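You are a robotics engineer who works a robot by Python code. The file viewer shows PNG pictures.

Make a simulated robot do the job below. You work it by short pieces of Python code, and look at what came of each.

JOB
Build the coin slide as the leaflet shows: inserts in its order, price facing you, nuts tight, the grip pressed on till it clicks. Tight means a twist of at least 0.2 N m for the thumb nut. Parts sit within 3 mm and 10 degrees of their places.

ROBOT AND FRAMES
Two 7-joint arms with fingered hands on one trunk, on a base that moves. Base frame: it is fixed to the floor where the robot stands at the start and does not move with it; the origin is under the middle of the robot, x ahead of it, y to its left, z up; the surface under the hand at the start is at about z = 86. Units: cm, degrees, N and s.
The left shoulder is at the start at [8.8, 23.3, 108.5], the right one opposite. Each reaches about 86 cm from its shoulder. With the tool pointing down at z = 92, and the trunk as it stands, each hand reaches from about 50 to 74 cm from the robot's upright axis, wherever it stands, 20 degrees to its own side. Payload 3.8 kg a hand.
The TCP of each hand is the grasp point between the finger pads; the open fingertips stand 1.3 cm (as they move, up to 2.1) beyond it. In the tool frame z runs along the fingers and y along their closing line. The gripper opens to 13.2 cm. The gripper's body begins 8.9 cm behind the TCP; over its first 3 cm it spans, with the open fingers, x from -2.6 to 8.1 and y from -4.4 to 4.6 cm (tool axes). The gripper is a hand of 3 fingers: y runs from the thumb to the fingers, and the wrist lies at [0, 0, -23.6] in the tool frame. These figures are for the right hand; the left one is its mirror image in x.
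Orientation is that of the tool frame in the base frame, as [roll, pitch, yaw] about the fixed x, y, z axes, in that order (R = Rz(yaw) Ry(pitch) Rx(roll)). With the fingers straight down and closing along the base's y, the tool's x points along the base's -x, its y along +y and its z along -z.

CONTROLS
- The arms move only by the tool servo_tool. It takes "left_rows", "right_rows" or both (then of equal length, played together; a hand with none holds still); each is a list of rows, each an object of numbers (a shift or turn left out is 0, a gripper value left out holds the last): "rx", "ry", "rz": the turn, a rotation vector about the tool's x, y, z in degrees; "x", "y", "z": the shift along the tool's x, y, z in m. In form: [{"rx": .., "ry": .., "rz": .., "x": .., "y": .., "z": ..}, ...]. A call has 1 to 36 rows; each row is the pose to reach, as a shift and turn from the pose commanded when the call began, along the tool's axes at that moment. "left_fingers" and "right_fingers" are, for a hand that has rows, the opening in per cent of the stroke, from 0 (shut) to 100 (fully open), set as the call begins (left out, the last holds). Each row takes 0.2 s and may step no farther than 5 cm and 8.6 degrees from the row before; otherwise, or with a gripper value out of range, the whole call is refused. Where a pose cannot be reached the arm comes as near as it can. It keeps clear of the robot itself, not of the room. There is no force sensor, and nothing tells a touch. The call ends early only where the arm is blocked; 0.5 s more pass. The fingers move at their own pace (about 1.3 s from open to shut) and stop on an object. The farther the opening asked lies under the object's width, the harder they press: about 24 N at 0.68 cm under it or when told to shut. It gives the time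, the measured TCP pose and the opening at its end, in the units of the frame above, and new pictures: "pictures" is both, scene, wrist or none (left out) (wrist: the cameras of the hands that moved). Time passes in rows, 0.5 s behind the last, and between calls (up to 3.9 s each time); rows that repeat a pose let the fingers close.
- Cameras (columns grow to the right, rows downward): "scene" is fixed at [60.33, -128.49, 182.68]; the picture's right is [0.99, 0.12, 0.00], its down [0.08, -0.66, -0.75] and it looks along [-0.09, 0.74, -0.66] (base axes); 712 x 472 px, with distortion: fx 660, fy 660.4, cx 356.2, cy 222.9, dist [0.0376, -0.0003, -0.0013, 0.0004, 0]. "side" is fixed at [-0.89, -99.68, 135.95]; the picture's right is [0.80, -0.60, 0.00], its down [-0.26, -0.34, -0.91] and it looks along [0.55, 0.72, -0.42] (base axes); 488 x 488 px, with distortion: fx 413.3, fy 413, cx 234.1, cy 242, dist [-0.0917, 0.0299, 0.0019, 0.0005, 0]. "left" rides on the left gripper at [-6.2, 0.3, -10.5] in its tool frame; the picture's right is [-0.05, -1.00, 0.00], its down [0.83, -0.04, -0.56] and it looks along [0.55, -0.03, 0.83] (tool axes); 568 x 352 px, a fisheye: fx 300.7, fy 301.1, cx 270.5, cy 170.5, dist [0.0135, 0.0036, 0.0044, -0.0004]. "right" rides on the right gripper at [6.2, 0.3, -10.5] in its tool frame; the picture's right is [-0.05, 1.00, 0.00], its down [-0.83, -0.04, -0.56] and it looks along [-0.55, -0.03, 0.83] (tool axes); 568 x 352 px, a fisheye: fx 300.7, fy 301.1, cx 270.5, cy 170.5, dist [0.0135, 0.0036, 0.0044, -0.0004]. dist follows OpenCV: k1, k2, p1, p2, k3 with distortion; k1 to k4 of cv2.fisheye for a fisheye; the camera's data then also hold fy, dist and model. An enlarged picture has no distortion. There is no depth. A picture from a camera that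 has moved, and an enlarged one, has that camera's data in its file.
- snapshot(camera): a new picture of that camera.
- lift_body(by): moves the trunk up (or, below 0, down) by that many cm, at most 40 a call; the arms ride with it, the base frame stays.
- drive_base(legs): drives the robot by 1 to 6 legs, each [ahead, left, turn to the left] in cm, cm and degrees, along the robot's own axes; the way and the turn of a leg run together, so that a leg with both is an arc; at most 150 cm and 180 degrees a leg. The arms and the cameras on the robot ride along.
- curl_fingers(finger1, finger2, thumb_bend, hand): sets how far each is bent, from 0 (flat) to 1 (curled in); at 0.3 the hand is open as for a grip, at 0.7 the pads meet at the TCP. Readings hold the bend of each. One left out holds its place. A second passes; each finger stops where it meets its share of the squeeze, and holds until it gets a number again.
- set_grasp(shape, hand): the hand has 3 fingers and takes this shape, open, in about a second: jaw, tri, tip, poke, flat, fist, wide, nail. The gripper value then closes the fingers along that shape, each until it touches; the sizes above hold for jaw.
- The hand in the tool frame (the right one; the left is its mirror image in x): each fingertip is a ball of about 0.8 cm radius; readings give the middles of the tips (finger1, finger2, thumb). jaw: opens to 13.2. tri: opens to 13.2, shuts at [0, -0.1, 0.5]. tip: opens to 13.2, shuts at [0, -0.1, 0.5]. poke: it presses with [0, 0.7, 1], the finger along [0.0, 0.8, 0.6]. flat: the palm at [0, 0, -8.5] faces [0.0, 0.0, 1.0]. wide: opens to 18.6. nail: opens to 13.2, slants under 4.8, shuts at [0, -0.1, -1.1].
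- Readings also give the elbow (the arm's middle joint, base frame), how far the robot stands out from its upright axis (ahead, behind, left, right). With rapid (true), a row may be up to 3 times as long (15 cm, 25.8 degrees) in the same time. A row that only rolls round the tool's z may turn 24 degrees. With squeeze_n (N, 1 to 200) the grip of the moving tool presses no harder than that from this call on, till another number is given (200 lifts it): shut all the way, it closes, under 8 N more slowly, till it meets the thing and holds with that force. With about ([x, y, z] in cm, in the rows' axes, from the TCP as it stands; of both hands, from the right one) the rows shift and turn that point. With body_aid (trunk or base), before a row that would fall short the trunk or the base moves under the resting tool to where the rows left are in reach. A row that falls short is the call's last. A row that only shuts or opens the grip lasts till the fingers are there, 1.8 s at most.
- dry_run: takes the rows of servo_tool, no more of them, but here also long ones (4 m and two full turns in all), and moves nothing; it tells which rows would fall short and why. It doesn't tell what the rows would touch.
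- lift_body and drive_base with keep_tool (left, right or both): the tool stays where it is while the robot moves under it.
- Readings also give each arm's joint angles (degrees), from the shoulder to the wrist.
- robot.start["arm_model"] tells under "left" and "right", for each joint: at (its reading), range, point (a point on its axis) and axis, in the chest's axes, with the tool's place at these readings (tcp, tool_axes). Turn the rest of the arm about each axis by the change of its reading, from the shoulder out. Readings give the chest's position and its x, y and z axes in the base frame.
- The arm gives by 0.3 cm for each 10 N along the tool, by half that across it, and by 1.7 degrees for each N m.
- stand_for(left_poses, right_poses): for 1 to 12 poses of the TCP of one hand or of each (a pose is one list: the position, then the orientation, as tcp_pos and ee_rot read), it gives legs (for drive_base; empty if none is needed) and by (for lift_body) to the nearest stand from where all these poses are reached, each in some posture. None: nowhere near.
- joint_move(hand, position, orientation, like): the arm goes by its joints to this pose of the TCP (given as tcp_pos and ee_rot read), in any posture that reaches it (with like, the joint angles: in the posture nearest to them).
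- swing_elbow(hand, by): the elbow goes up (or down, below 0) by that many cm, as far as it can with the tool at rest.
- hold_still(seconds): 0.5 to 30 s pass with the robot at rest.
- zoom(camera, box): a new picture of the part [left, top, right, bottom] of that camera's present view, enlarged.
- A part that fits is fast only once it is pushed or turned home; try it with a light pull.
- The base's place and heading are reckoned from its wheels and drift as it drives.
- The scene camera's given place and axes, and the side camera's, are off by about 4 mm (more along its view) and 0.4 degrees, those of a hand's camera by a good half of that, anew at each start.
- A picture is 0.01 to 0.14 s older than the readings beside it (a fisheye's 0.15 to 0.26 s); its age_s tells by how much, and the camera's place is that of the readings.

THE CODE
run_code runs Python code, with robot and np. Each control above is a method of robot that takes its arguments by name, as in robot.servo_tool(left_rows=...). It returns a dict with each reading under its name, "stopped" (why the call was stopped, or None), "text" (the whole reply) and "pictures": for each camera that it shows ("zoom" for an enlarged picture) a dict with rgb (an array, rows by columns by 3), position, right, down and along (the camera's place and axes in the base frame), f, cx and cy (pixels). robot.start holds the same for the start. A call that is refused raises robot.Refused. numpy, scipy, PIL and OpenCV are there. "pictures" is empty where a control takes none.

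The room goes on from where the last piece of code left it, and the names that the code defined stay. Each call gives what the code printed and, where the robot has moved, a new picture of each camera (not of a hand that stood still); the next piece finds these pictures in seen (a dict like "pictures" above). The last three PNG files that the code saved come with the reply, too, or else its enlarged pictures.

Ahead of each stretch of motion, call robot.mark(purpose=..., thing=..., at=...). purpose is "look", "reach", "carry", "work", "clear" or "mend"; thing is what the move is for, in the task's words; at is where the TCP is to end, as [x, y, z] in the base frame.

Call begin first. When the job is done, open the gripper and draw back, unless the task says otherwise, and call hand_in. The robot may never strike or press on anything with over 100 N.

Request:
begin()

```text
The code runs in /workdir/runs/start0.
time: 0.0
left_tcp_pos: [43.85, -2.88, 98.75]
left_ee_rot: [-180.0, 0.0, -180.0]
left_finger_gap: 13.17
left_shape: jaw
left_bend: [0.3, 0.3, 0.3]
left_fingertips: [[-1.17, 7.46, 0.47], [1.21, 7.35, 0.52], [-0.05, -7.48, 0.4]]
left_joint angles: [124.8, 37.4, -64.5, 95.9, -76.8, 101.7, -1.5]
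left_elbow: [40.33, 26.08, 115.8]
right_tcp_pos: [37.79, -40.79, 118.3]
right_ee_rot: [-180.0, 0.1, -179.9]
right_finger_gap: 13.17
right_shape: jaw
right_bend: [0.3, 0.3, 0.3]
right_fingertips: [[1.16, 7.44, 0.52], [-1.16, 7.4, 0.44], [-0.02, -7.55, 0.43]]
right_joint angles: [36.1, 138.5, 10.4, 84.9, -42.7, 108.8, 104.4]
right_elbow: [10.55, -45.61, 130.38]
trunk travel left (down, up): [-37.5, 10.7]
robot x, y, heading: [0.12, 0.06, 0.1]
stands out: [52.6, 28.0, 32.1, 53.1]
chest position: [4.1, -0.01, 107.52]
chest axes: [[0.8929, 0.0, -0.4503], [0.0, 1.0, 0.0], [0.4503, 0.0, 0.8929]]
at 0 s; pictures: scene, right, left, side
```

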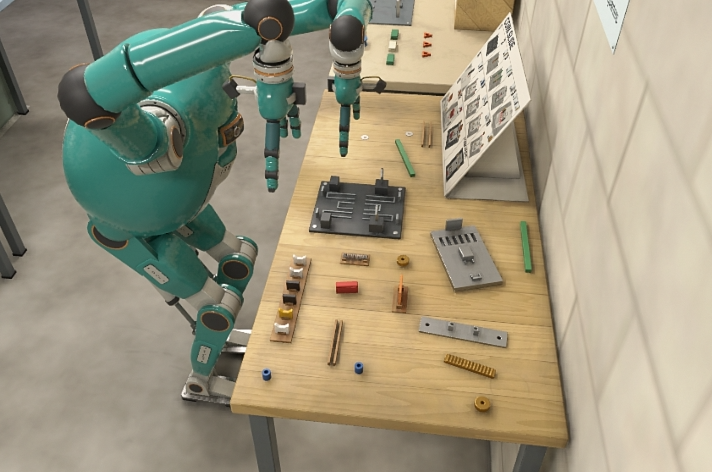

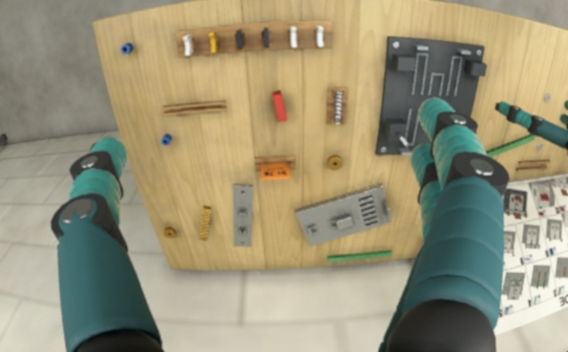

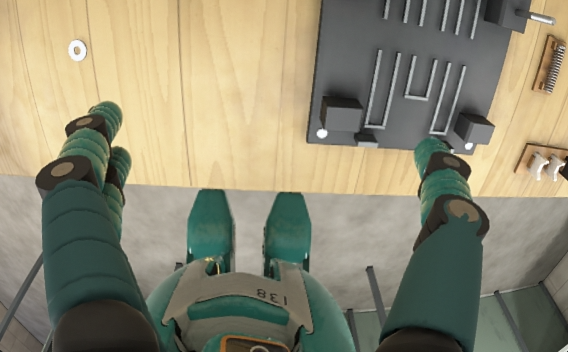

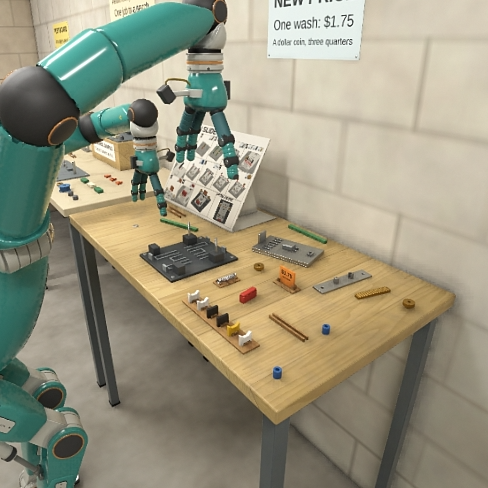

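```python
from PIL import Image
import cv2
def Z(cam, box, name=None):
    r = robot.zoom(camera=cam, box=box)
    p = r['pictures']['zoom']
    if name: Image.fromarray(p['rgb']).save(name)
    return p
a=Z('side',[160,120,280,240],'a.png')
b=Z('scene',[430,0,540,210],'b.png')
c=Z('right',[470,160,568,340],'c.png')
print(a['rgb'].shape,b['rgb'].shape,c['rgb'].shape)
print({k:v for k,v in a.items() if k!='rgb'})
print(robot.start.keys())
print(robot.start['arm_model'])
```

```text
(488, 488, 3) (475, 712, 3) (568, 568, 3)
{'position': array([ -0.89, -99.68, 135.95]), 'right': array([ 0.7979, -0.6028,  0.    ]), 'down': array([-0.2552, -0.3378, -0.906 ]), 'along': array([ 0.5462,  0.7228, -0.4234]), 'f': 1657.7, 'cx': 301.4, 'cy': 496.1, 'age_s': 0.017}
dict_keys(['stopped', 'text', 'time', 'left_tcp_pos', 'left_ee_rot', 'left_finger_gap', 'left_shape', 'left_bend', 'left_fingertips', 'left_joint angles', 'left_elbow', 'right_tcp_pos', 'right_ee_rot', 'right_finger_gap', 'right_shape', 'right_bend', 'right_fingertips', 'right_joint angles', 'right_elbow', 'trunk travel left (down, up)', 'robot x, y, heading', 'stands out', 'chest position', 'chest axes', 'pictures', 'arm_model'])
{'left': {'at': [124.83, 37.41, -64.54, 95.93, -76.79, 101.69, -1.46], 'range': [[-66.0, 170.0], [-23.0, 147.0], [-147.0, 147.0], [2.0, 144.0], [-164.0, 164.0], [-115.0, 115.0], [-172.0, 172.0]], 'point': [[2.0, 17.39, 0.0], [3.67, 23.34, 3.06], [11.12, 25.01, 9.0], [28.54, 26.02, 23.62], [30.15, 16.91, 27.34], [28.76, -2.9, 31.23], [31.23, -2.9, 26.32]], 'axis': [[0.0, -0.9553, -0.2955], [-0.5712, -0.2426, 0.7842], [-0.7703, -0.1718, -0.6142], [0.6376, -0.1914, -0.7462], [0.0689, 0.9789, -0.1922], [0.8926, 0.0255, 0.4501], [-0.4502, 0.0, 0.8929]], 'slides': [False, False, False, False, False, False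, False], 'tcp': [39.4, -2.9, 10.12], 'tool_axes': [[-0.8929, -0.0001, -0.4502], [-0.0001, 1.0, -0.0001], [0.4502, 0.0, -0.8929]]}, 'right': {'at': [36.09, 138.47, 10.39, 84.86, -42.75, 108.78, 104.36], 'range': [[-66.0, 170.0], [-23.0, 147.0], [-147.0, 147.0], [2.0, 144.0], [-164.0, 164.0], [-115.0, 115.0], [-172.0, 172.0]], 'point': [[2.0, -17.39, 0.0], [3.2, -24.18, 0.37], [0.24, -30.87, 6.69], [-4.58, -45.62, 23.35], [0.75, -45.51, 31.78], [14.39, -40.77, 45.96], [16.87, -40.77, 41.05]], 'axis': [[0.0, -0.9553, 0.2955], [-0.8081, -0.1741, -0.5627], [-0.3059, -0.6924, 0.6534], [-0.6409, 0.6573, 0.3965], [0.6739, 0.2343, 0.7007], [-0.221, 0.9689, -0.1114], [0.4505, 0.0001, -0.8928]], 'slides': [False, False, False, False, False, False, False], 'tcp': [25.04, -40.76, 24.86], 'tool_axes': [[-0.8928, 0.0005, -0.4505], [0.0004, 1.0, 0.0003], [0.4505, 0.0001, -0.8928]]}}
at 0 s; pictures: a.png, b.png, c.png
```

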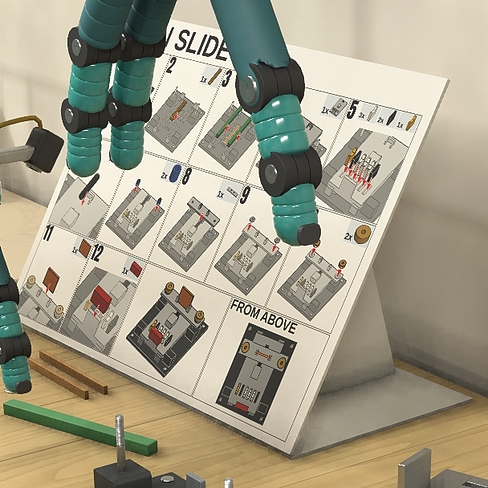

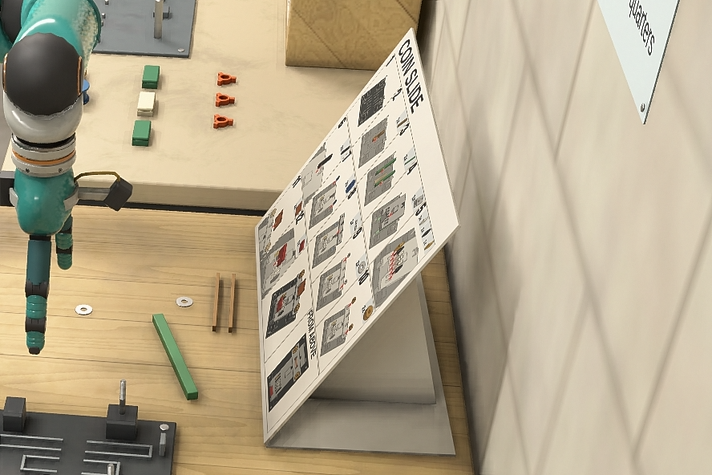

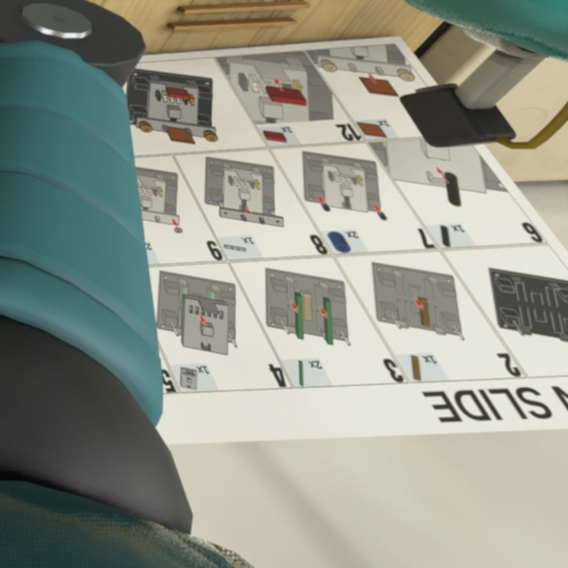

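```python
a=Z('side',[190,140,240,190],'a.png')
b=Z('side',[225,135,275,185],'b.png')
c=Z('side',[195,180,250,235],'c.png')
```

```text
at 0 s; pictures: a.png, b.png, c.png
```

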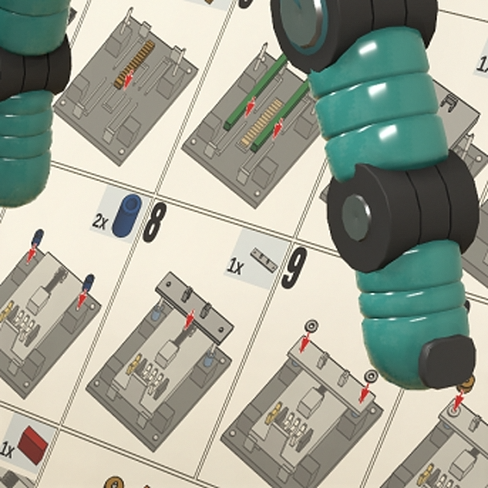

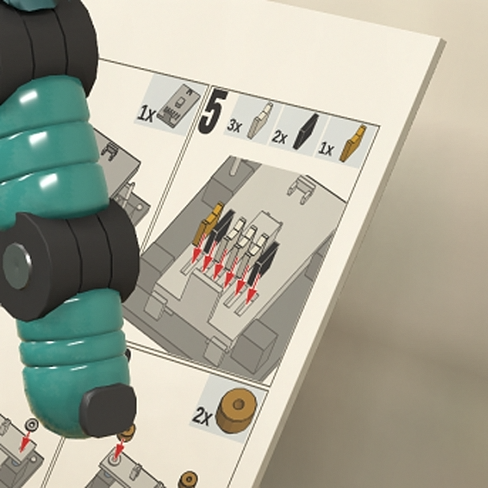

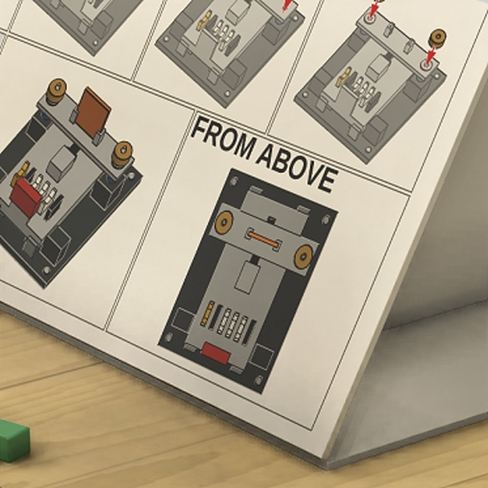

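```python
def ray(p,u,v):
    d = np.array(p['along'])+ (u-p['cx'])/p['f']*np.array(p['right']) + (v-p['cy'])/p['f']*np.array(p['down'])
    return np.array(p['position']), d/np.linalg.norm(d)
def onz(p,u,v,z):
    o,d=ray(p,u,v); return o+d*(z-o[2])/d[2]
def proj(p,X):
    X=np.asarray(X,float)-np.array(p['position'])
    zc=X@np.array(p['along'])
    return np.stack([p['cx']+p['f']*(X@np.array(p['right']))/zc, p['cy']+p['f']*(X@np.array(p['down']))/zc],-1)
def tri(*obs):
    A=np.zeros((3,3));b=np.zeros(3)
    for p,u,v in obs:
        o,d=ray(p,u,v); M=np.eye(3)-np.outer(d,d); A+=M;b+=M@o
    X=np.linalg.solve(A,b)
    res=[float(np.linalg.norm(np.cross(X-ray(*o)[0],ray(*o)[1]))) for o in obs]
    return X,res
a=Z('side',[160,160,210,210],'a.png')
b=Z('side',[160,180,210,230],'b.png')
c=Z('side',[180,130,230,180],'c.png')
print({k:v for k,v in robot.start['pictures']['left'].items() if k!='rgb'})
print({k:v for k,v in robot.start['pictures']['scene'].items() if k!='rgb'})
```

```text
{'position': array([ 50.06,  -2.61, 109.22]), 'right': array([ 0.0522, -0.9986,  0.    ]), 'down': array([-0.8309, -0.0434,  0.5548]), 'along': array([-0.5541, -0.029 , -0.832 ]), 'f': 300.7, 'cx': 270.5, 'cy': 170.5, 'fy': 301.1, 'dist': array([ 0.0135,  0.0036,  0.0044, -0.0004]), 'model': 'fisheye', 'age_s': 0.239}
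{'position': array([  60.33, -128.49,  182.68]), 'right': array([0.9928, 0.1196, 0.    ]), 'down': array([ 0.079 , -0.6564, -0.7503]), 'along': array([-0.0897,  0.7449, -0.6611]), 'f': 660.0, 'cx': 356.2, 'cy': 222.9, 'fy': 660.4, 'dist': array([ 0.0376, -0.0003, -0.0013,  0.0004,  0.    ]), 'model': 'radial', 'age_s': 0.016}
at 0 s; pictures: a.png, b.png, c.png
```

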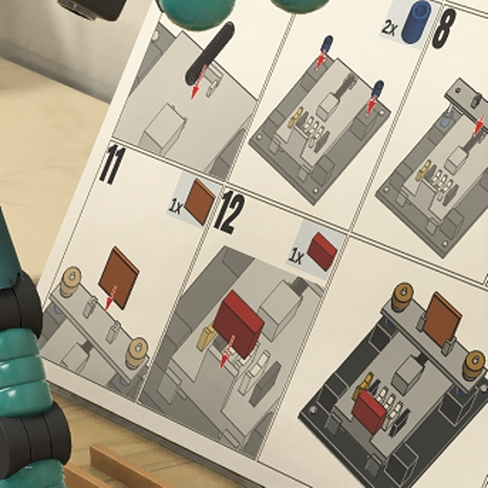

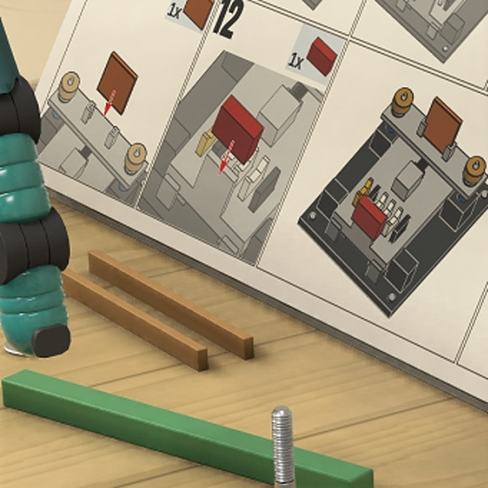

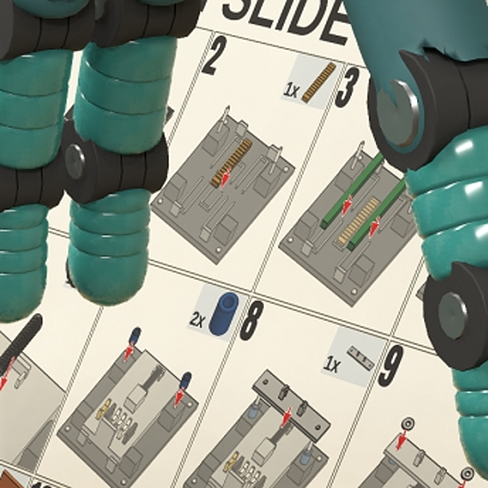

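```python
a=Z('scene',[300,160,420,245],'a.png')
b=Z('side',[135,215,240,300],'b.png')
c=Z('right',[365,25,500,165],'c.png')
pa,pb,pc=a,b,c
```

```text
at 0 s; pictures: a.png, b.png, c.png
```

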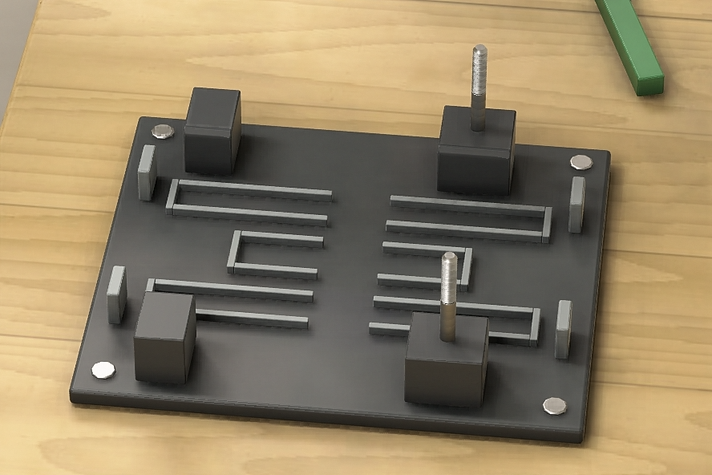

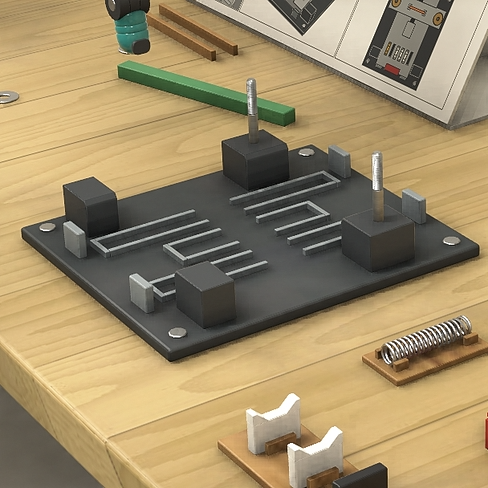

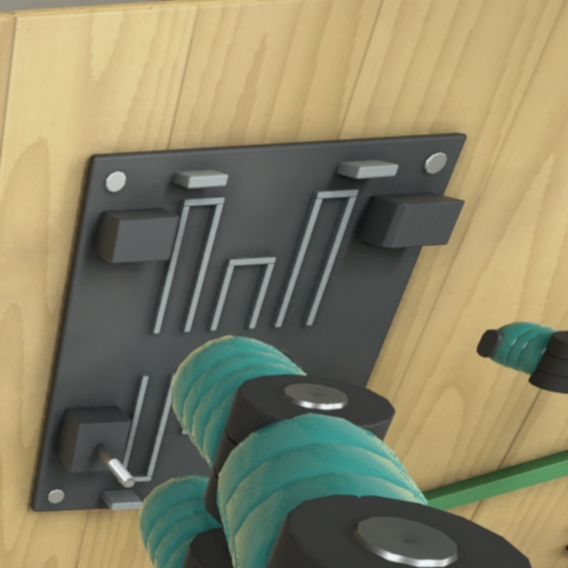

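```python
a=Z('scene',[420,210,540,300],'a.png')
b=Z('scene',[330,240,430,320],'b.png')
c=Z('scene',[255,245,375,390],'c.png')
```

```text
at 0 s; pictures: a.png, b.png, c.png
```

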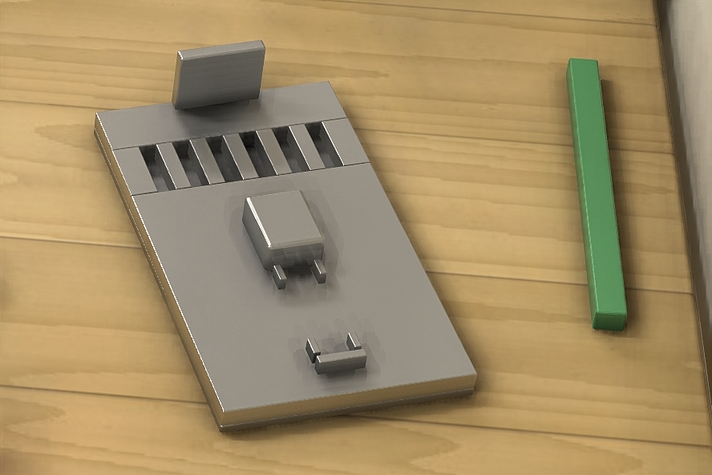

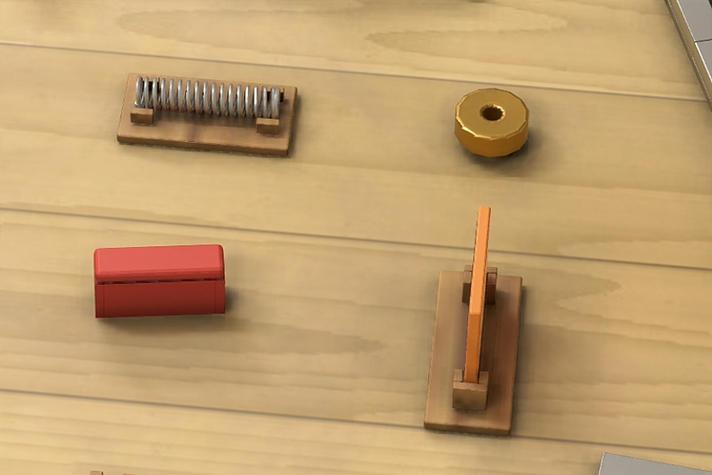

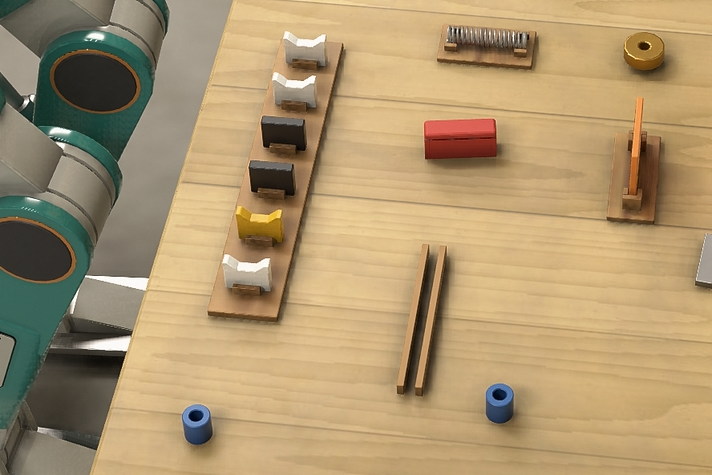

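```python
a=Z('side',[245,215,335,305],'a.png')
b=Z('side',[180,265,270,355],'b.png')
c=Z('side',[305,245,425,365],'c.png')
```

```text
at 0 s; pictures: a.png, b.png, c.png
```

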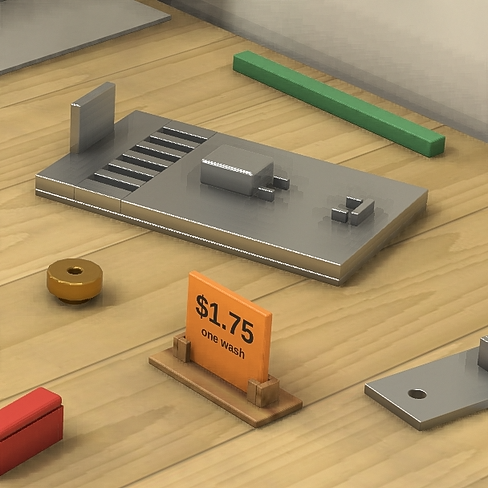

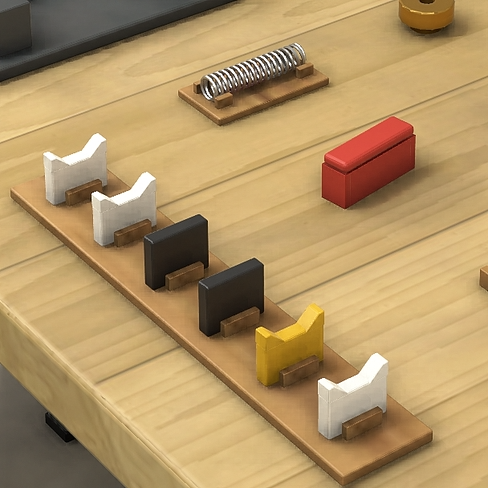

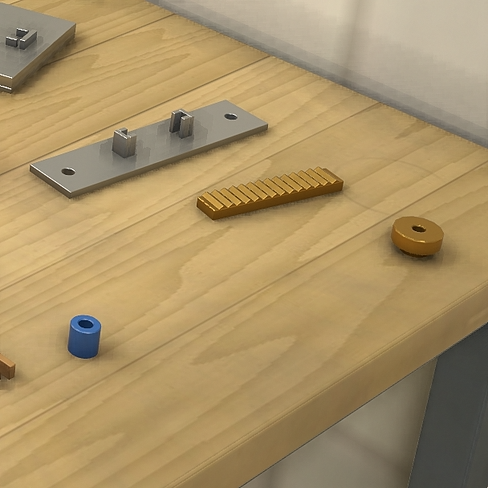

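```python
a=Z('right',[285,165,405,275],'a.png')
b=Z('right',[170,0,350,130],'b.png')
c=Z('right',[150,135,300,265],'c.png')
```

```text
at 0 s; pictures: a.png, b.png, c.png
```

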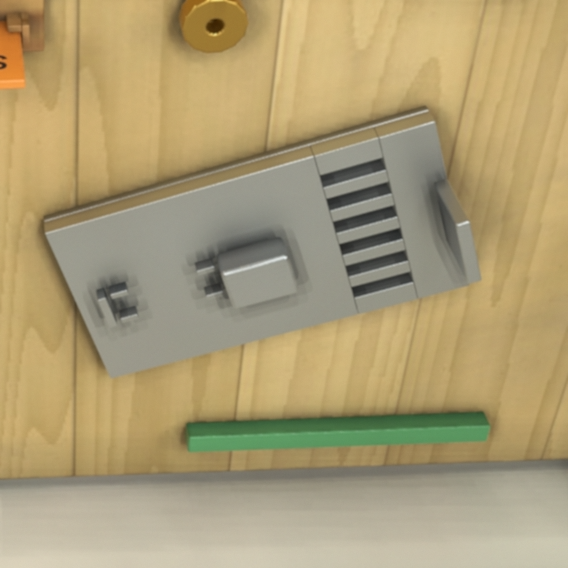

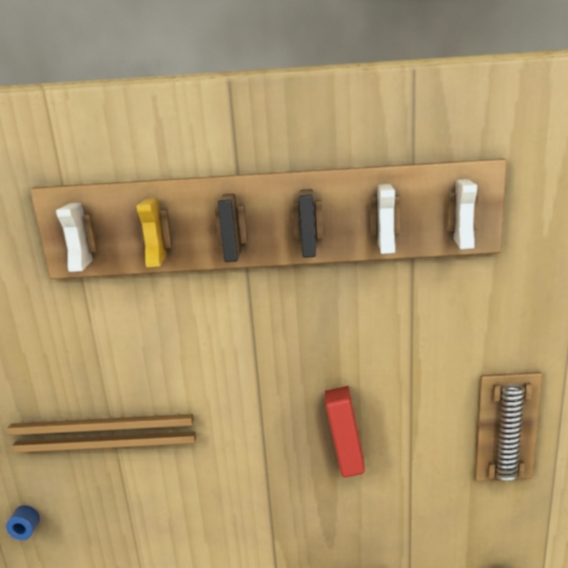

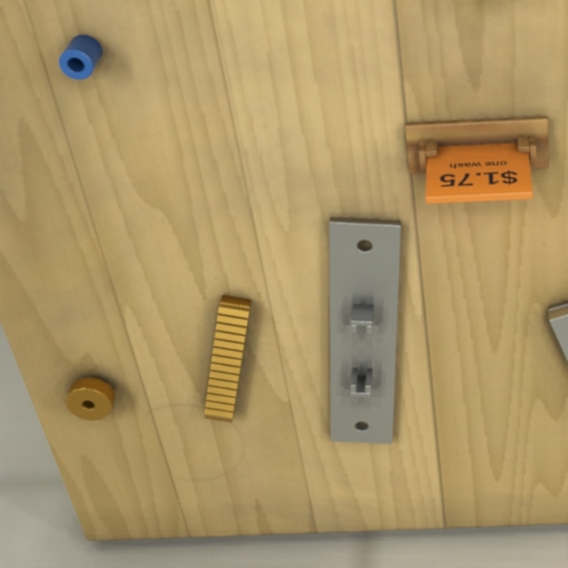

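```python
def ortho(p, x0,x1,y0,y1,z,s=20,grid=5):
    # image: up = +x, left = +y
    xs=np.arange(x1,x0,-1/s); ys=np.arange(y1,y0,-1/s)
    X,Y=np.meshgrid(xs,ys,indexing='ij')
    P=np.stack([X,Y,np.full_like(X,z)],-1)
    uv=proj(p,P).astype(np.float32)
    im=cv2.remap(np.ascontiguousarray(p['rgb']),uv[...,0],uv[...,1],cv2.INTER_CUBIC)
    if grid:
        for x in np.arange(np.ceil(x0/grid)*grid,x1,grid):
            r=int(round((x1-x)*s)); cv2.line(im,(0,r),(8,r),(255,0,0),1); cv2.putText(im,'%g'%x,(9,r+4),0,0.4,(255,0,0),1)
            for y in np.arange(np.ceil(y0/grid)*grid,y1,grid):
                c=int(round((y1-y)*s)); cv2.drawMarker(im,(c,r),(255,0,0),cv2.MARKER_CROSS,5,1)
        for y in np.arange(np.ceil(y0/grid)*grid,y1,grid):
            c=int(round((y1-y)*s)); cv2.putText(im,'%g'%y,(c-10,12),0,0.4,(255,0,0),1)
    return im
def save(im,name): Image.fromarray(im).save(name)
s0=Z('scene',[220,80,580,460]); d0=Z('side',[60,150,470,430]); r0=Z('right',[90,0,500,290])
save(ortho(s0,20,85,-70,30,86,s=11),'a.png')
save(ortho(d0,20,85,-70,30,86,s=11),'b.png')
save(ortho(r0,20,85,-70,30,86,s=11),'c.png')
```

```text
at 0 s; pictures: a.png, b.png, c.png
```

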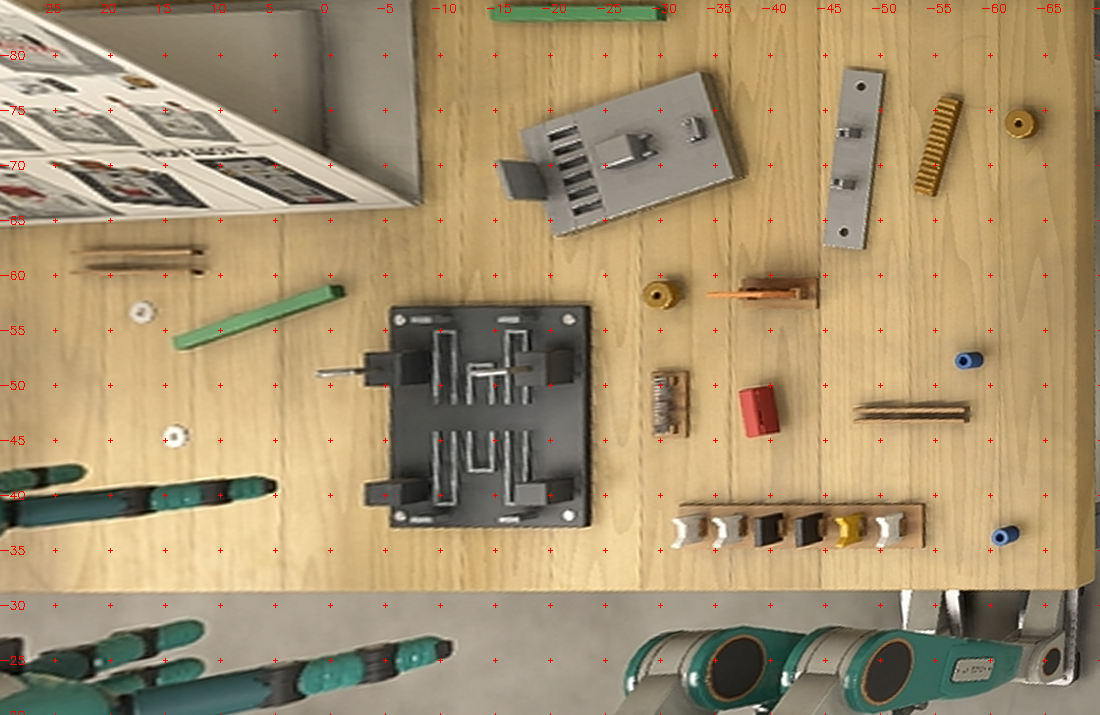

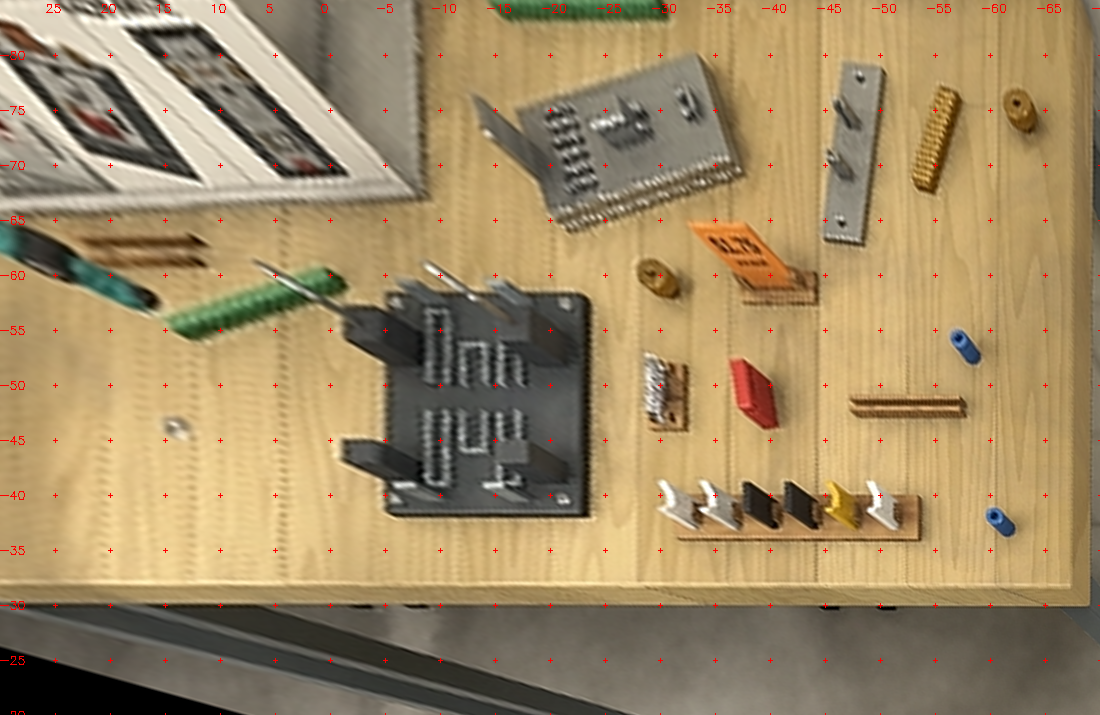

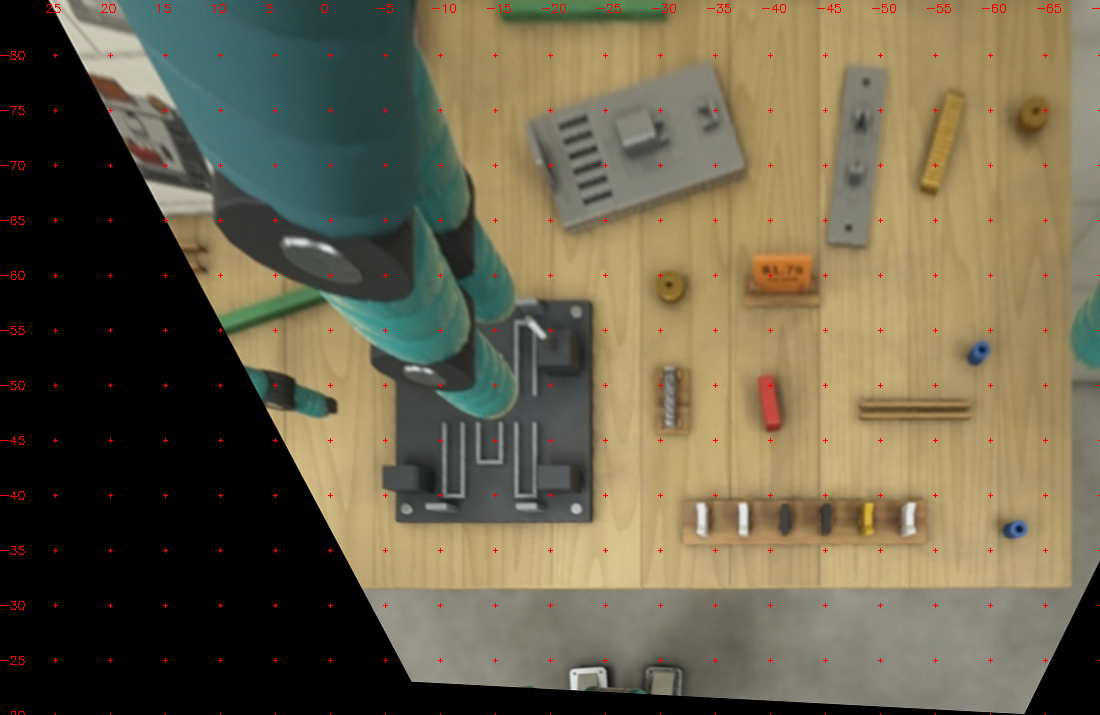

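```python
from scipy.spatial.transform import Rotation as Rot
from scipy.optimize import least_squares
np.set_printoptions(precision=3,suppress=True,linewidth=160)
SIZE={'scene':(712,472),'side':(488,488),'left':(568,352),'right':(568,352)}
RAW={k:robot.start['pictures'][k] for k in SIZE}
def rawproj(p,X):
    X=np.asarray(X,float)-np.array(p['position'])
    x,y,z=X@np.array(p['right']),X@np.array(p['down']),X@np.array(p['along'])
    k=p['dist']
    if p['model']=='fisheye':
        r=np.hypot(x,y); th=np.arctan2(r,z); td=th*(1+k[0]*th**2+k[1]*th**4+k[2]*th**6+k[3]*th**8)
        return np.stack([p['cx']+p['f']*td*x/r,p['cy']+p['fy']*td*y/r],-1)
    x=x/z;y=y/z;r2=x*x+y*y; g=1+k[0]*r2+k[1]*r2**2+k[4]*r2**3
    return np.stack([p['cx']+p['f']*(x*g+2*k[2]*x*y+k[3]*(r2+2*x*x)),p['cy']+p['fy']*(y*g+k[2]*(r2+2*y*y)+2*k[3]*x*y)],-1)
def ZA(cam,X,half,name=None):
    if cam in('left','right'):
        RAW[cam]=robot.snapshot(camera=cam)['pictures'][cam]
    u,v=rawproj(RAW[cam],X); W,H=SIZE[cam]
    hw=half; hh=half*(H/W if cam=='scene' else 1)
    l=min(max(u-hw,0),W-2*hw); t=min(max(v-hh,0),H-2*hh)
    p=Z(cam,[int(round(l)),int(round(t)),int(round(l+2*hw)),int(round(t+2*hh))],name); p['cam']=cam
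    return p
L1=Z('left',[295,0,420,155],'a.png'); L2=Z('left',[400,0,568,175],'b.png'); L3=Z('left',[40,10,120,90],'c.png')
for p in (L1,L2,L3,pc): print({k:v for k,v in p.items() if k!='rgb'})
```

```text
{'position': array([ 50.06,  -2.61, 109.22]), 'right': array([ 0.052, -0.999,  0.   ]), 'down': array([-0.831, -0.043,  0.555]), 'along': array([-0.554, -0.029, -0.832]), 'f': 882.9, 'cx': -21.7, 'cy': 613.5, 'age_s': 0.239}
{'position': array([ 50.06,  -2.61, 109.22]), 'right': array([ 0.052, -0.999,  0.   ]), 'down': array([-0.831, -0.043,  0.555]), 'along': array([-0.554, -0.029, -0.832]), 'f': 443.9, 'cx': -203.5, 'cy': 499.7, 'age_s': 0.239}
{'position': array([ 50.06,  -2.61, 109.22]), 'right': array([ 0.052, -0.999,  0.   ]), 'down': array([-0.831, -0.043,  0.555]), 'along': array([-0.554, -0.029, -0.832]), 'f': 1100.7, 'cx': 1183.0, 'cy': 859.4, 'age_s': 0.239}
{'position': array([ 31.44, -40.33, 128.81]), 'right': array([ 0.052,  0.999, -0.002]), 'down': array([ 0.831, -0.043,  0.555]), 'along': array([ 0.554, -0.03 , -0.832]), 'f': 790.6, 'cx': -256.6, 'cy': 552.2, 'age_s': 0.227}
at 0 s; pictures: a.png, b.png, c.png
```

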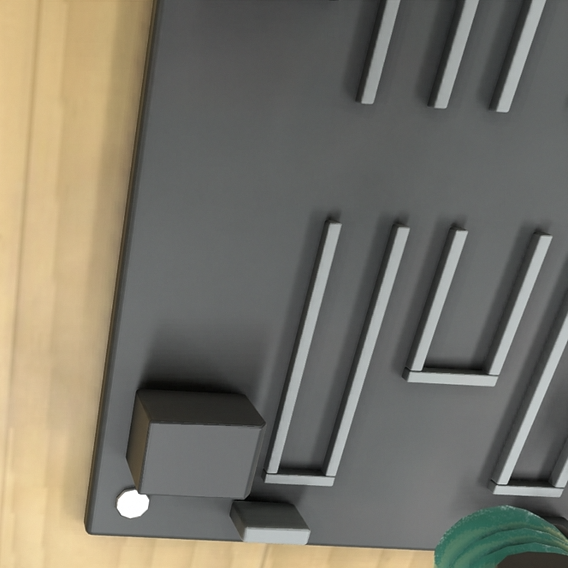

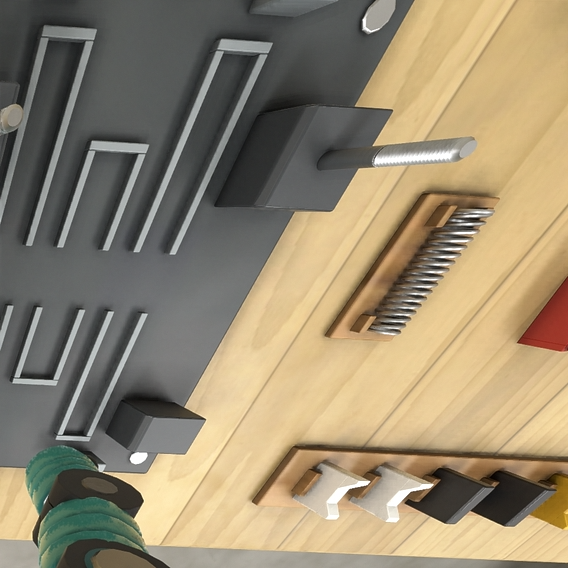

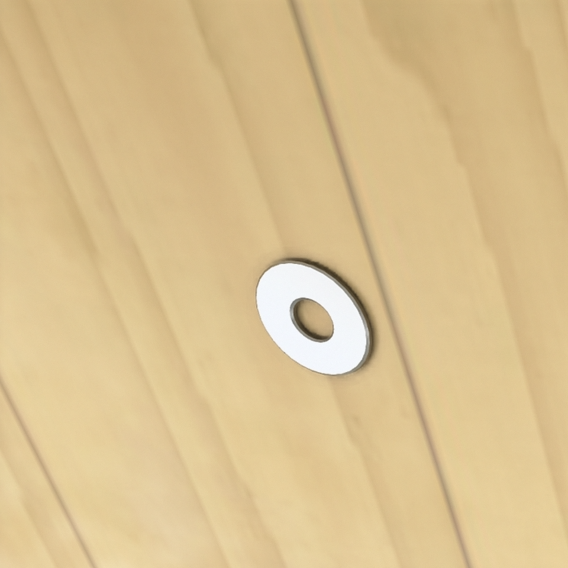

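```python
PTS={'sNL':[38.5,-6.9,86.9],'sFL':[56.2,-6.9,86.9],'sNR':[38.5,-22.2,86.9],'sFR':[56.2,-22.2,86.9],
 'w1':[45.3,13.8,86.15],'w2':[56.7,16.8,86.15],'n1':[58.4,-30.8,87.2],'n2':[73.8,-63.5,87.2],
 'sp1':[52.5,-58.6,87.6],'sp2':[36.6,-61.8,87.6],'bh1':[64.1,-47.1,86.4],'bh2':[77.2,-48.6,86.4]}
VIS={'scene':list(PTS),'side':[k for k in PTS if k!='w2'],'right':['sNL','sNR','sFR','n1','n2','sp1','sp2','bh1','bh2','w1'],'left':['sNL','sNR','sFR','w1']}
def crop(p,X,r=1.6,n=180):
    uv=proj(p,X); d=(np.asarray(X)-p['position'])@p['along']; h=r*p['f']/d
    s=n/(2*h)
    M=np.array([[s,0,n/2-s*uv[0]],[0,s,n/2-s*uv[1]]])
    q=dict(p); q['rgb']=cv2.warpAffine(np.ascontiguousarray(p['rgb']),M,(n,n),flags=cv2.INTER_CUBIC)
    q['f']=p['f']*s; q['cx']=p['cx']*s+M[0,2]; q['cy']=p['cy']*s+M[1,2]
    return q
def sheet(ims,cols,labels=None):
    h,w=ims[0].shape[:2]; rows=(len(ims)+cols-1)//cols
    S=np.zeros((rows*h,cols*w,3),np.uint8)
    for i,im in enumerate(ims):
        r,c=divmod(i,cols); S[r*h:(r+1)*h,c*w:(c+1)*w]=im
        if labels: cv2.putText(S,labels[i],(c*w+2,r*h+12),0,0.45,(255,0,0),1)
    return S
CR={}
for cam in VIS:
    for k in VIS[cam]:
        p=ZA(cam,PTS[k],{'scene':55,'side':40,'right':28,'left':40}[cam])
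        CR[cam,k]=crop(p,PTS[k],2.0,200)
for cams,nm in ((['scene'],'a.png'),(['side'],'b.png'),(['right','left'],'c.png')):
    ks=[k for k in CR if k[0] in cams]
    save(sheet([CR[k]['rgb'] for k in ks],5,[k[0][0]+' '+k[1] for k in ks]),nm)
```

```text
at 0 s; pictures: a.png, b.png, c.png
```

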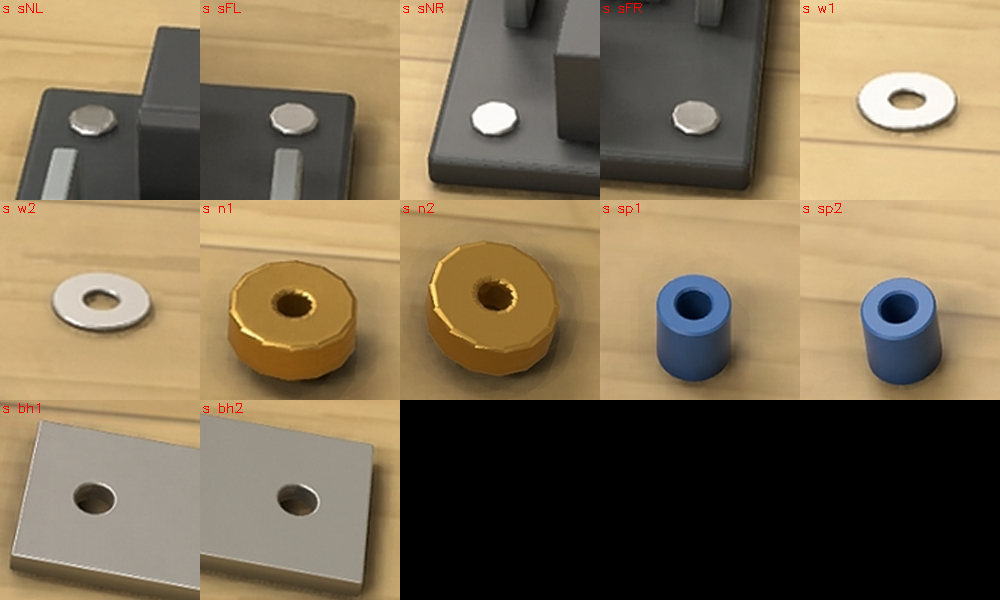

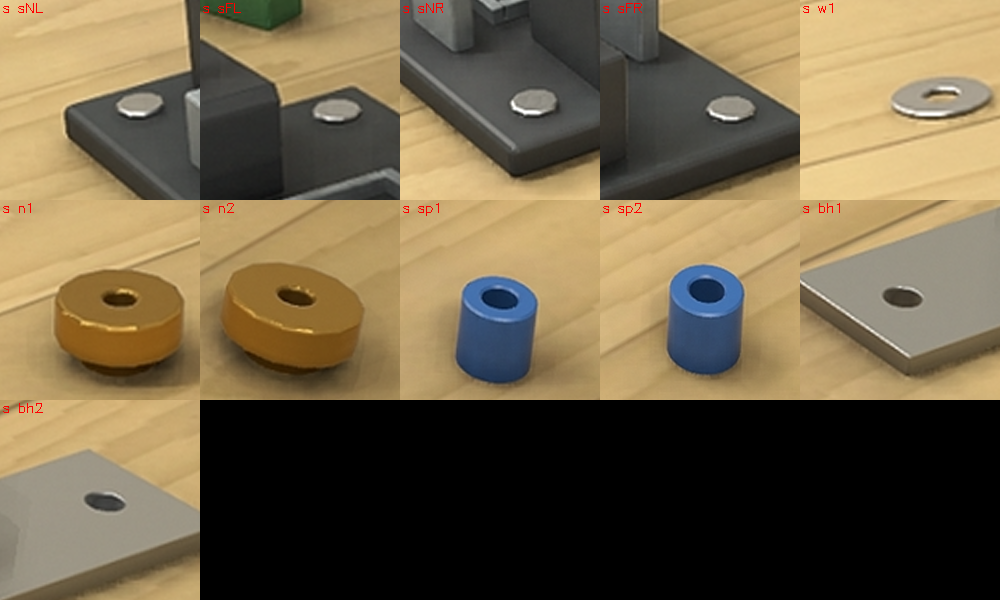

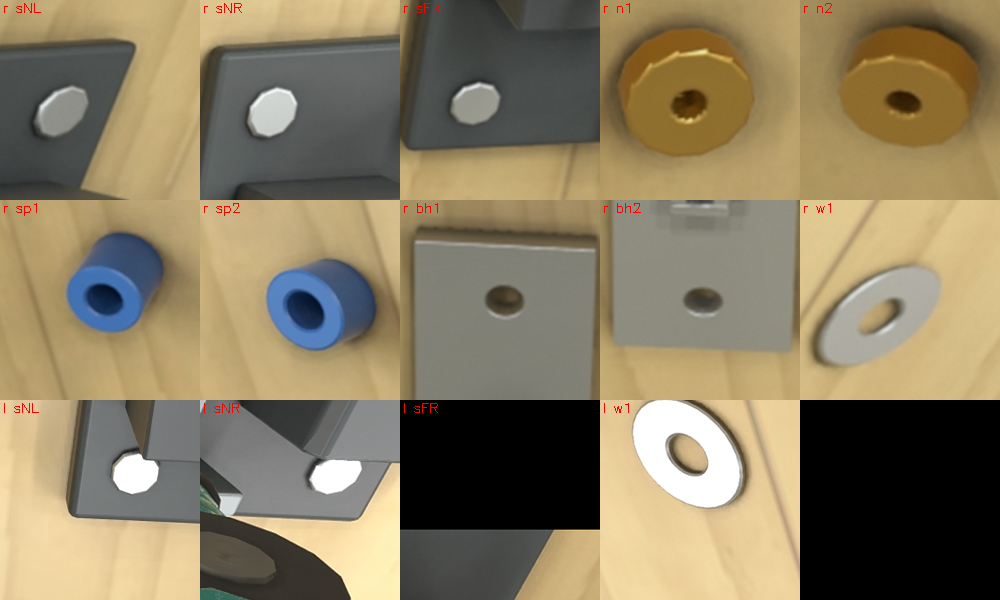

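```python
meas={'scene':[(93,118),(294,117),(495,117.5),(696,116),(907,99.5),(101.5,299),(293,302),(494,293),(693.5,304.5),(898,307.5),(94.5,498),(298,499.5)],
'side':[(140,103),(337,109),(535,101),(731,107),(941,94.5),(119.5,297.5),(295,295),(499.5,297.5),(706.5,290),(902,296.5),(104.5,501.5)],
'right':[(62.5,111),(272.5,113),(475.5,104),(689,103.5),(903,101.5),(104,298.5),(305,308.5),(504.5,301.5),(703,302),(880.5,315.5)],
'left':[(135.5,472.5),(336,472),None,(686,452)]}
OBS=[]
def light(p): 
    q={k:v for k,v in p.items() if k!='rgb'}; return q
def addobs(name,p,u,v,sig=0.025,cam=None):
    q=light(p)
    if cam: q['cam']=cam
    if 'raw' in q: q.update(q['raw'])
    OBS.append((name,q,u,v,sig))
for cam in meas:
    for k,m in zip(VIS[cam],meas[cam]):
        if m: addobs(k,CR[cam,k],m[0]%200,m[1]%200)
addobs('sFR',L2,378.5,15.5,0.04,'left')
DEL={c:np.zeros(6) for c in SIZE}
def corr(p,D=None):
    D=DEL if D is None else D
    q=dict(p)
    if 'raw' in q: q.update(q['raw'])
    q['raw']={k:np.array(q[k]) for k in('position','right','down','along')}
    d=D[p['cam']]; R=np.stack([q['right'],q['down'],q['along']],1)
    U,_,Vt=np.linalg.svd(R); R=U@Vt
    q['position']=q['position']+R@d[:3]; R2=R@Rot.from_rotvec(np.radians(d[3:])).as_matrix()
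    q['right'],q['down'],q['along']=R2.T
    return q
PRI={'scene':[.4,.4,.7,.4,.4,.4],'side':[.4,.4,.7,.4,.4,.4],'left':[.2,.2,.3,.22,.22,.22],'right':[.2,.2,.3,.22,.22,.22]}
EXTRA=[]
def BA(verbose=True):
    names=sorted({o[0] for o in OBS}); cams=list(SIZE)
    for n in names:
        if n not in PTS: PTS[n]=tri(*[(corr(o[1]),o[2],o[3]) for o in OBS if o[0]==n])[0]
    x0=np.concatenate([DEL[c] for c in cams]+[np.array(PTS[n],float) for n in names])
    def unpack(x): return {c:x[6*i:6*i+6] for i,c in enumerate(cams)},{n:x[24+3*i:27+3*i] for i,n in enumerate(names)}
    def f(x):
        D,P=unpack(x); r=[D[c]/np.array(PRI[c]) for c in cams]
        for n,p,u,v,s in OBS:
            q=corr(p,D); o,d=ray(q,u,v); e=P[n]-o; e=e-d*(e@d); r.append(e/s)
        for g in EXTRA: r.append(np.atleast_1d(g(D,P)))
        return np.concatenate(r)
    S=least_squares(f,x0,loss='soft_l1',f_scale=2.0); D,P=unpack(S.x); DEL.update(D); PTS.update(P)
    if verbose:
        C=np.sqrt(np.diag(np.linalg.pinv(S.jac.T@S.jac)))
        for i,c in enumerate(cams): print(c,D[c],'+-',C[6*i:6*i+6].round(2))
        r=f(S.x)[24:24+3*len(OBS)].reshape(-1,3)
        for i,n in enumerate(names): print(n,P[n],C[24+3*i:27+3*i].round(2),[(o[1]['cam'][:2],round(float(np.linalg.norm(rr)*o[4]),3)) for o,rr in zip(OBS,r) if o[0]==n])
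EXTRA.append(lambda D,P:[(P[a][2]-P[b][2])/0.015 for a,b in (('sNL','sFL'),('sNL','sNR'),('sNL','sFR'),('w1','w2'),('n1','n2'),('sp1','sp2'),('bh1','bh2'))])
BA()
```

```text
scene [-0.057  0.129  0.556  0.03   0.189  0.13 ] +- [0.26 0.22 0.51 0.08 0.1  0.11]
side [ 0.055  0.239 -0.275  0.143 -0.065 -0.185] +- [0.21 0.2  0.37 0.08 0.11 0.08]
left [-0.113  0.121  0.039 -0.054  0.147  0.036] +- [0.18 0.17 0.19 0.17 0.15 0.12]
right [-0.062  0.157  0.101 -0.003  0.008  0.184] +- [0.15 0.16 0.18 0.11 0.09 0.1 ]
bh1 [ 64.245 -47.077  86.454] [0.18 0.17 0.22] [('sc', 0.015), ('si', 0.012), ('ri', 0.017)]
bh2 [ 77.344 -48.647  86.452] [0.21 0.19 0.22] [('sc', 0.013), ('si', 0.008), ('ri', 0.013)]
n1 [ 58.603 -31.104  87.364] [0.17 0.16 0.21] [('sc', 0.023), ('si', 0.02), ('ri', 0.01)]
n2 [ 73.795 -63.442  87.366] [0.21 0.21 0.21] [('sc', 0.015), ('si', 0.013), ('ri', 0.02)]
sFL [56.557 -7.524 86.867] [0.18 0.19 0.22] [('sc', 0.003), ('si', 0.006)]
sFR [ 56.532 -22.704  86.869] [0.17 0.16 0.22] [('sc', 0.005), ('si', 0.004), ('ri', 0.009), ('le', 0.034)]
sNL [38.957 -7.495 86.869] [0.17 0.18 0.22] [('sc', 0.004), ('si', 0.006), ('ri', 0.003), ('le', 0.002)]
sNR [ 38.952 -22.686  86.869] [0.16 0.15 0.22] [('sc', 0.013), ('si', 0.004), ('ri', 0.008), ('le', 0.012)]
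sp1 [ 52.633 -58.572  87.538] [0.17 0.19 0.21] [('sc', 0.008), ('si', 0.011), ('ri', 0.003)]
sp2 [ 36.898 -61.775  87.537] [0.16 0.19 0.21] [('sc', 0.004), ('si', 0.004), ('ri', 0.002)]
w1 [45.995 13.838 86.065] [0.19 0.26 0.23] [('sc', 0.005), ('si', 0.009), ('ri', 0.01), ('le', 0.007)]
w2 [57.261 16.79  86.065] [0.21 0.28 0.23] [('sc', 0.0)]
at 0 s; pictures: none, as the robot has not moved
```

```python
def ZC(cam,X,half,name=None): return corr(ZA(cam,X,half,name))
for p,c in ((pa,'scene'),(pb,'side'),(pc,'right'),(L1,'left'),(L2,'left')): p['cam']=c
A,B,C_,l1,l2=[corr(p) for p in (pa,pb,pc,L1,L2)]
def T(name,*obs):
    X,r=tri(*obs); print(name,X,np.round(r,3)); return X
T('studL',(A,479.5,46),(B,251,80))
T('studR',(A,449,254),(B,377,153),(l2,470,146))
T('studLbase',(A,478,128),(B,253,141))
T('studRbase',(A,448,338),(B,379,218),(l2,324,160))
T('postNL a',(A,194,88),(B,63,184),(l1,139,494))
T('postNL b',(A,241,90),(B,93,177),(l1,150,423))
T('lipNL corner',(B,90,242),(l1,266,483),(A,171,179))
T('lip end',(B,193,210),(l1,328,220),(A,333,191))
T('plate NL',(A,139,116),(B,22,228),(l1,87,534))
T('plate NR bottom',(A,70,402),(B,169,362))
T('plate NR top',(A,69,389),(B,168,350))
T('stopNL',(A,144,146),(B,63,225),(l1,243,541))
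save(ortho(A,36,59,-26,-4,87.1,s=40,grid=1),'a.png')
```

```text
studL [52.237 -8.471 93.069] [0.055 0.055]
studR [ 52.25  -21.686  93.115] [0.054 0.058 0.065]
studLbase [52.255 -8.451 88.999] [0.05 0.05]
studRbase [ 52.276 -21.675  89.024] [0.05  0.068 0.037]
postNL a [40.295 -7.157 89.016] [0.044 0.034 0.031]
postNL b [42.211 -7.119 88.982] [0.055 0.035 0.061]
lipNL corner [ 39.859 -11.018  87.08 ] [0.051 0.004 0.051]
lip end [ 46.559 -10.909  87.042] [0.006 0.002 0.007]
plate NL [37.816 -6.392 86.67 ] [0.037 0.06  0.033]
plate NR bottom [ 37.771 -23.763  86.003] [0.003 0.003]
plate NR top [ 37.764 -23.773  86.705] [0.014 0.014]
stopNL [ 38.65  -10.357  88.22 ] [0.024 0.024 0.014]
at 0 s; pictures: a.png
```

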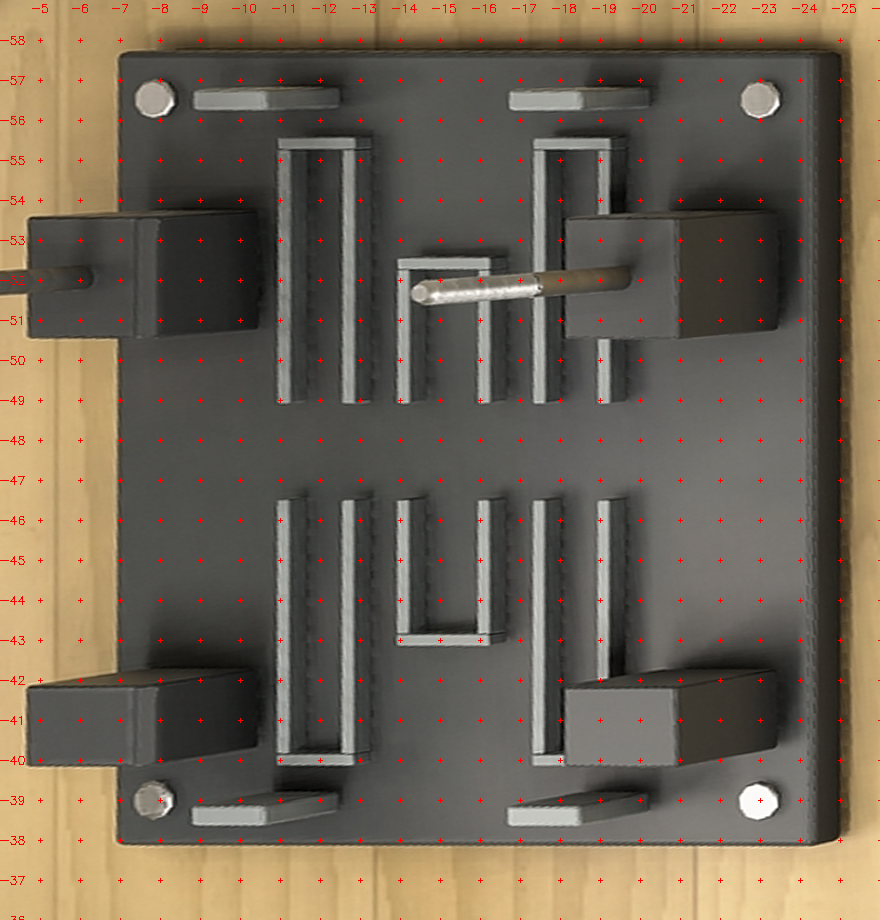

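```python
ZT=85.92
SA=ZC('scene',[71,-27,87],62,'a.png'); SB=ZC('side',[71,-27,87],42,'b.png'); SC=ZC('right',[71,-27,87],52,'c.png')
```

```text
at 0 s; pictures: a.png, b.png, c.png
```

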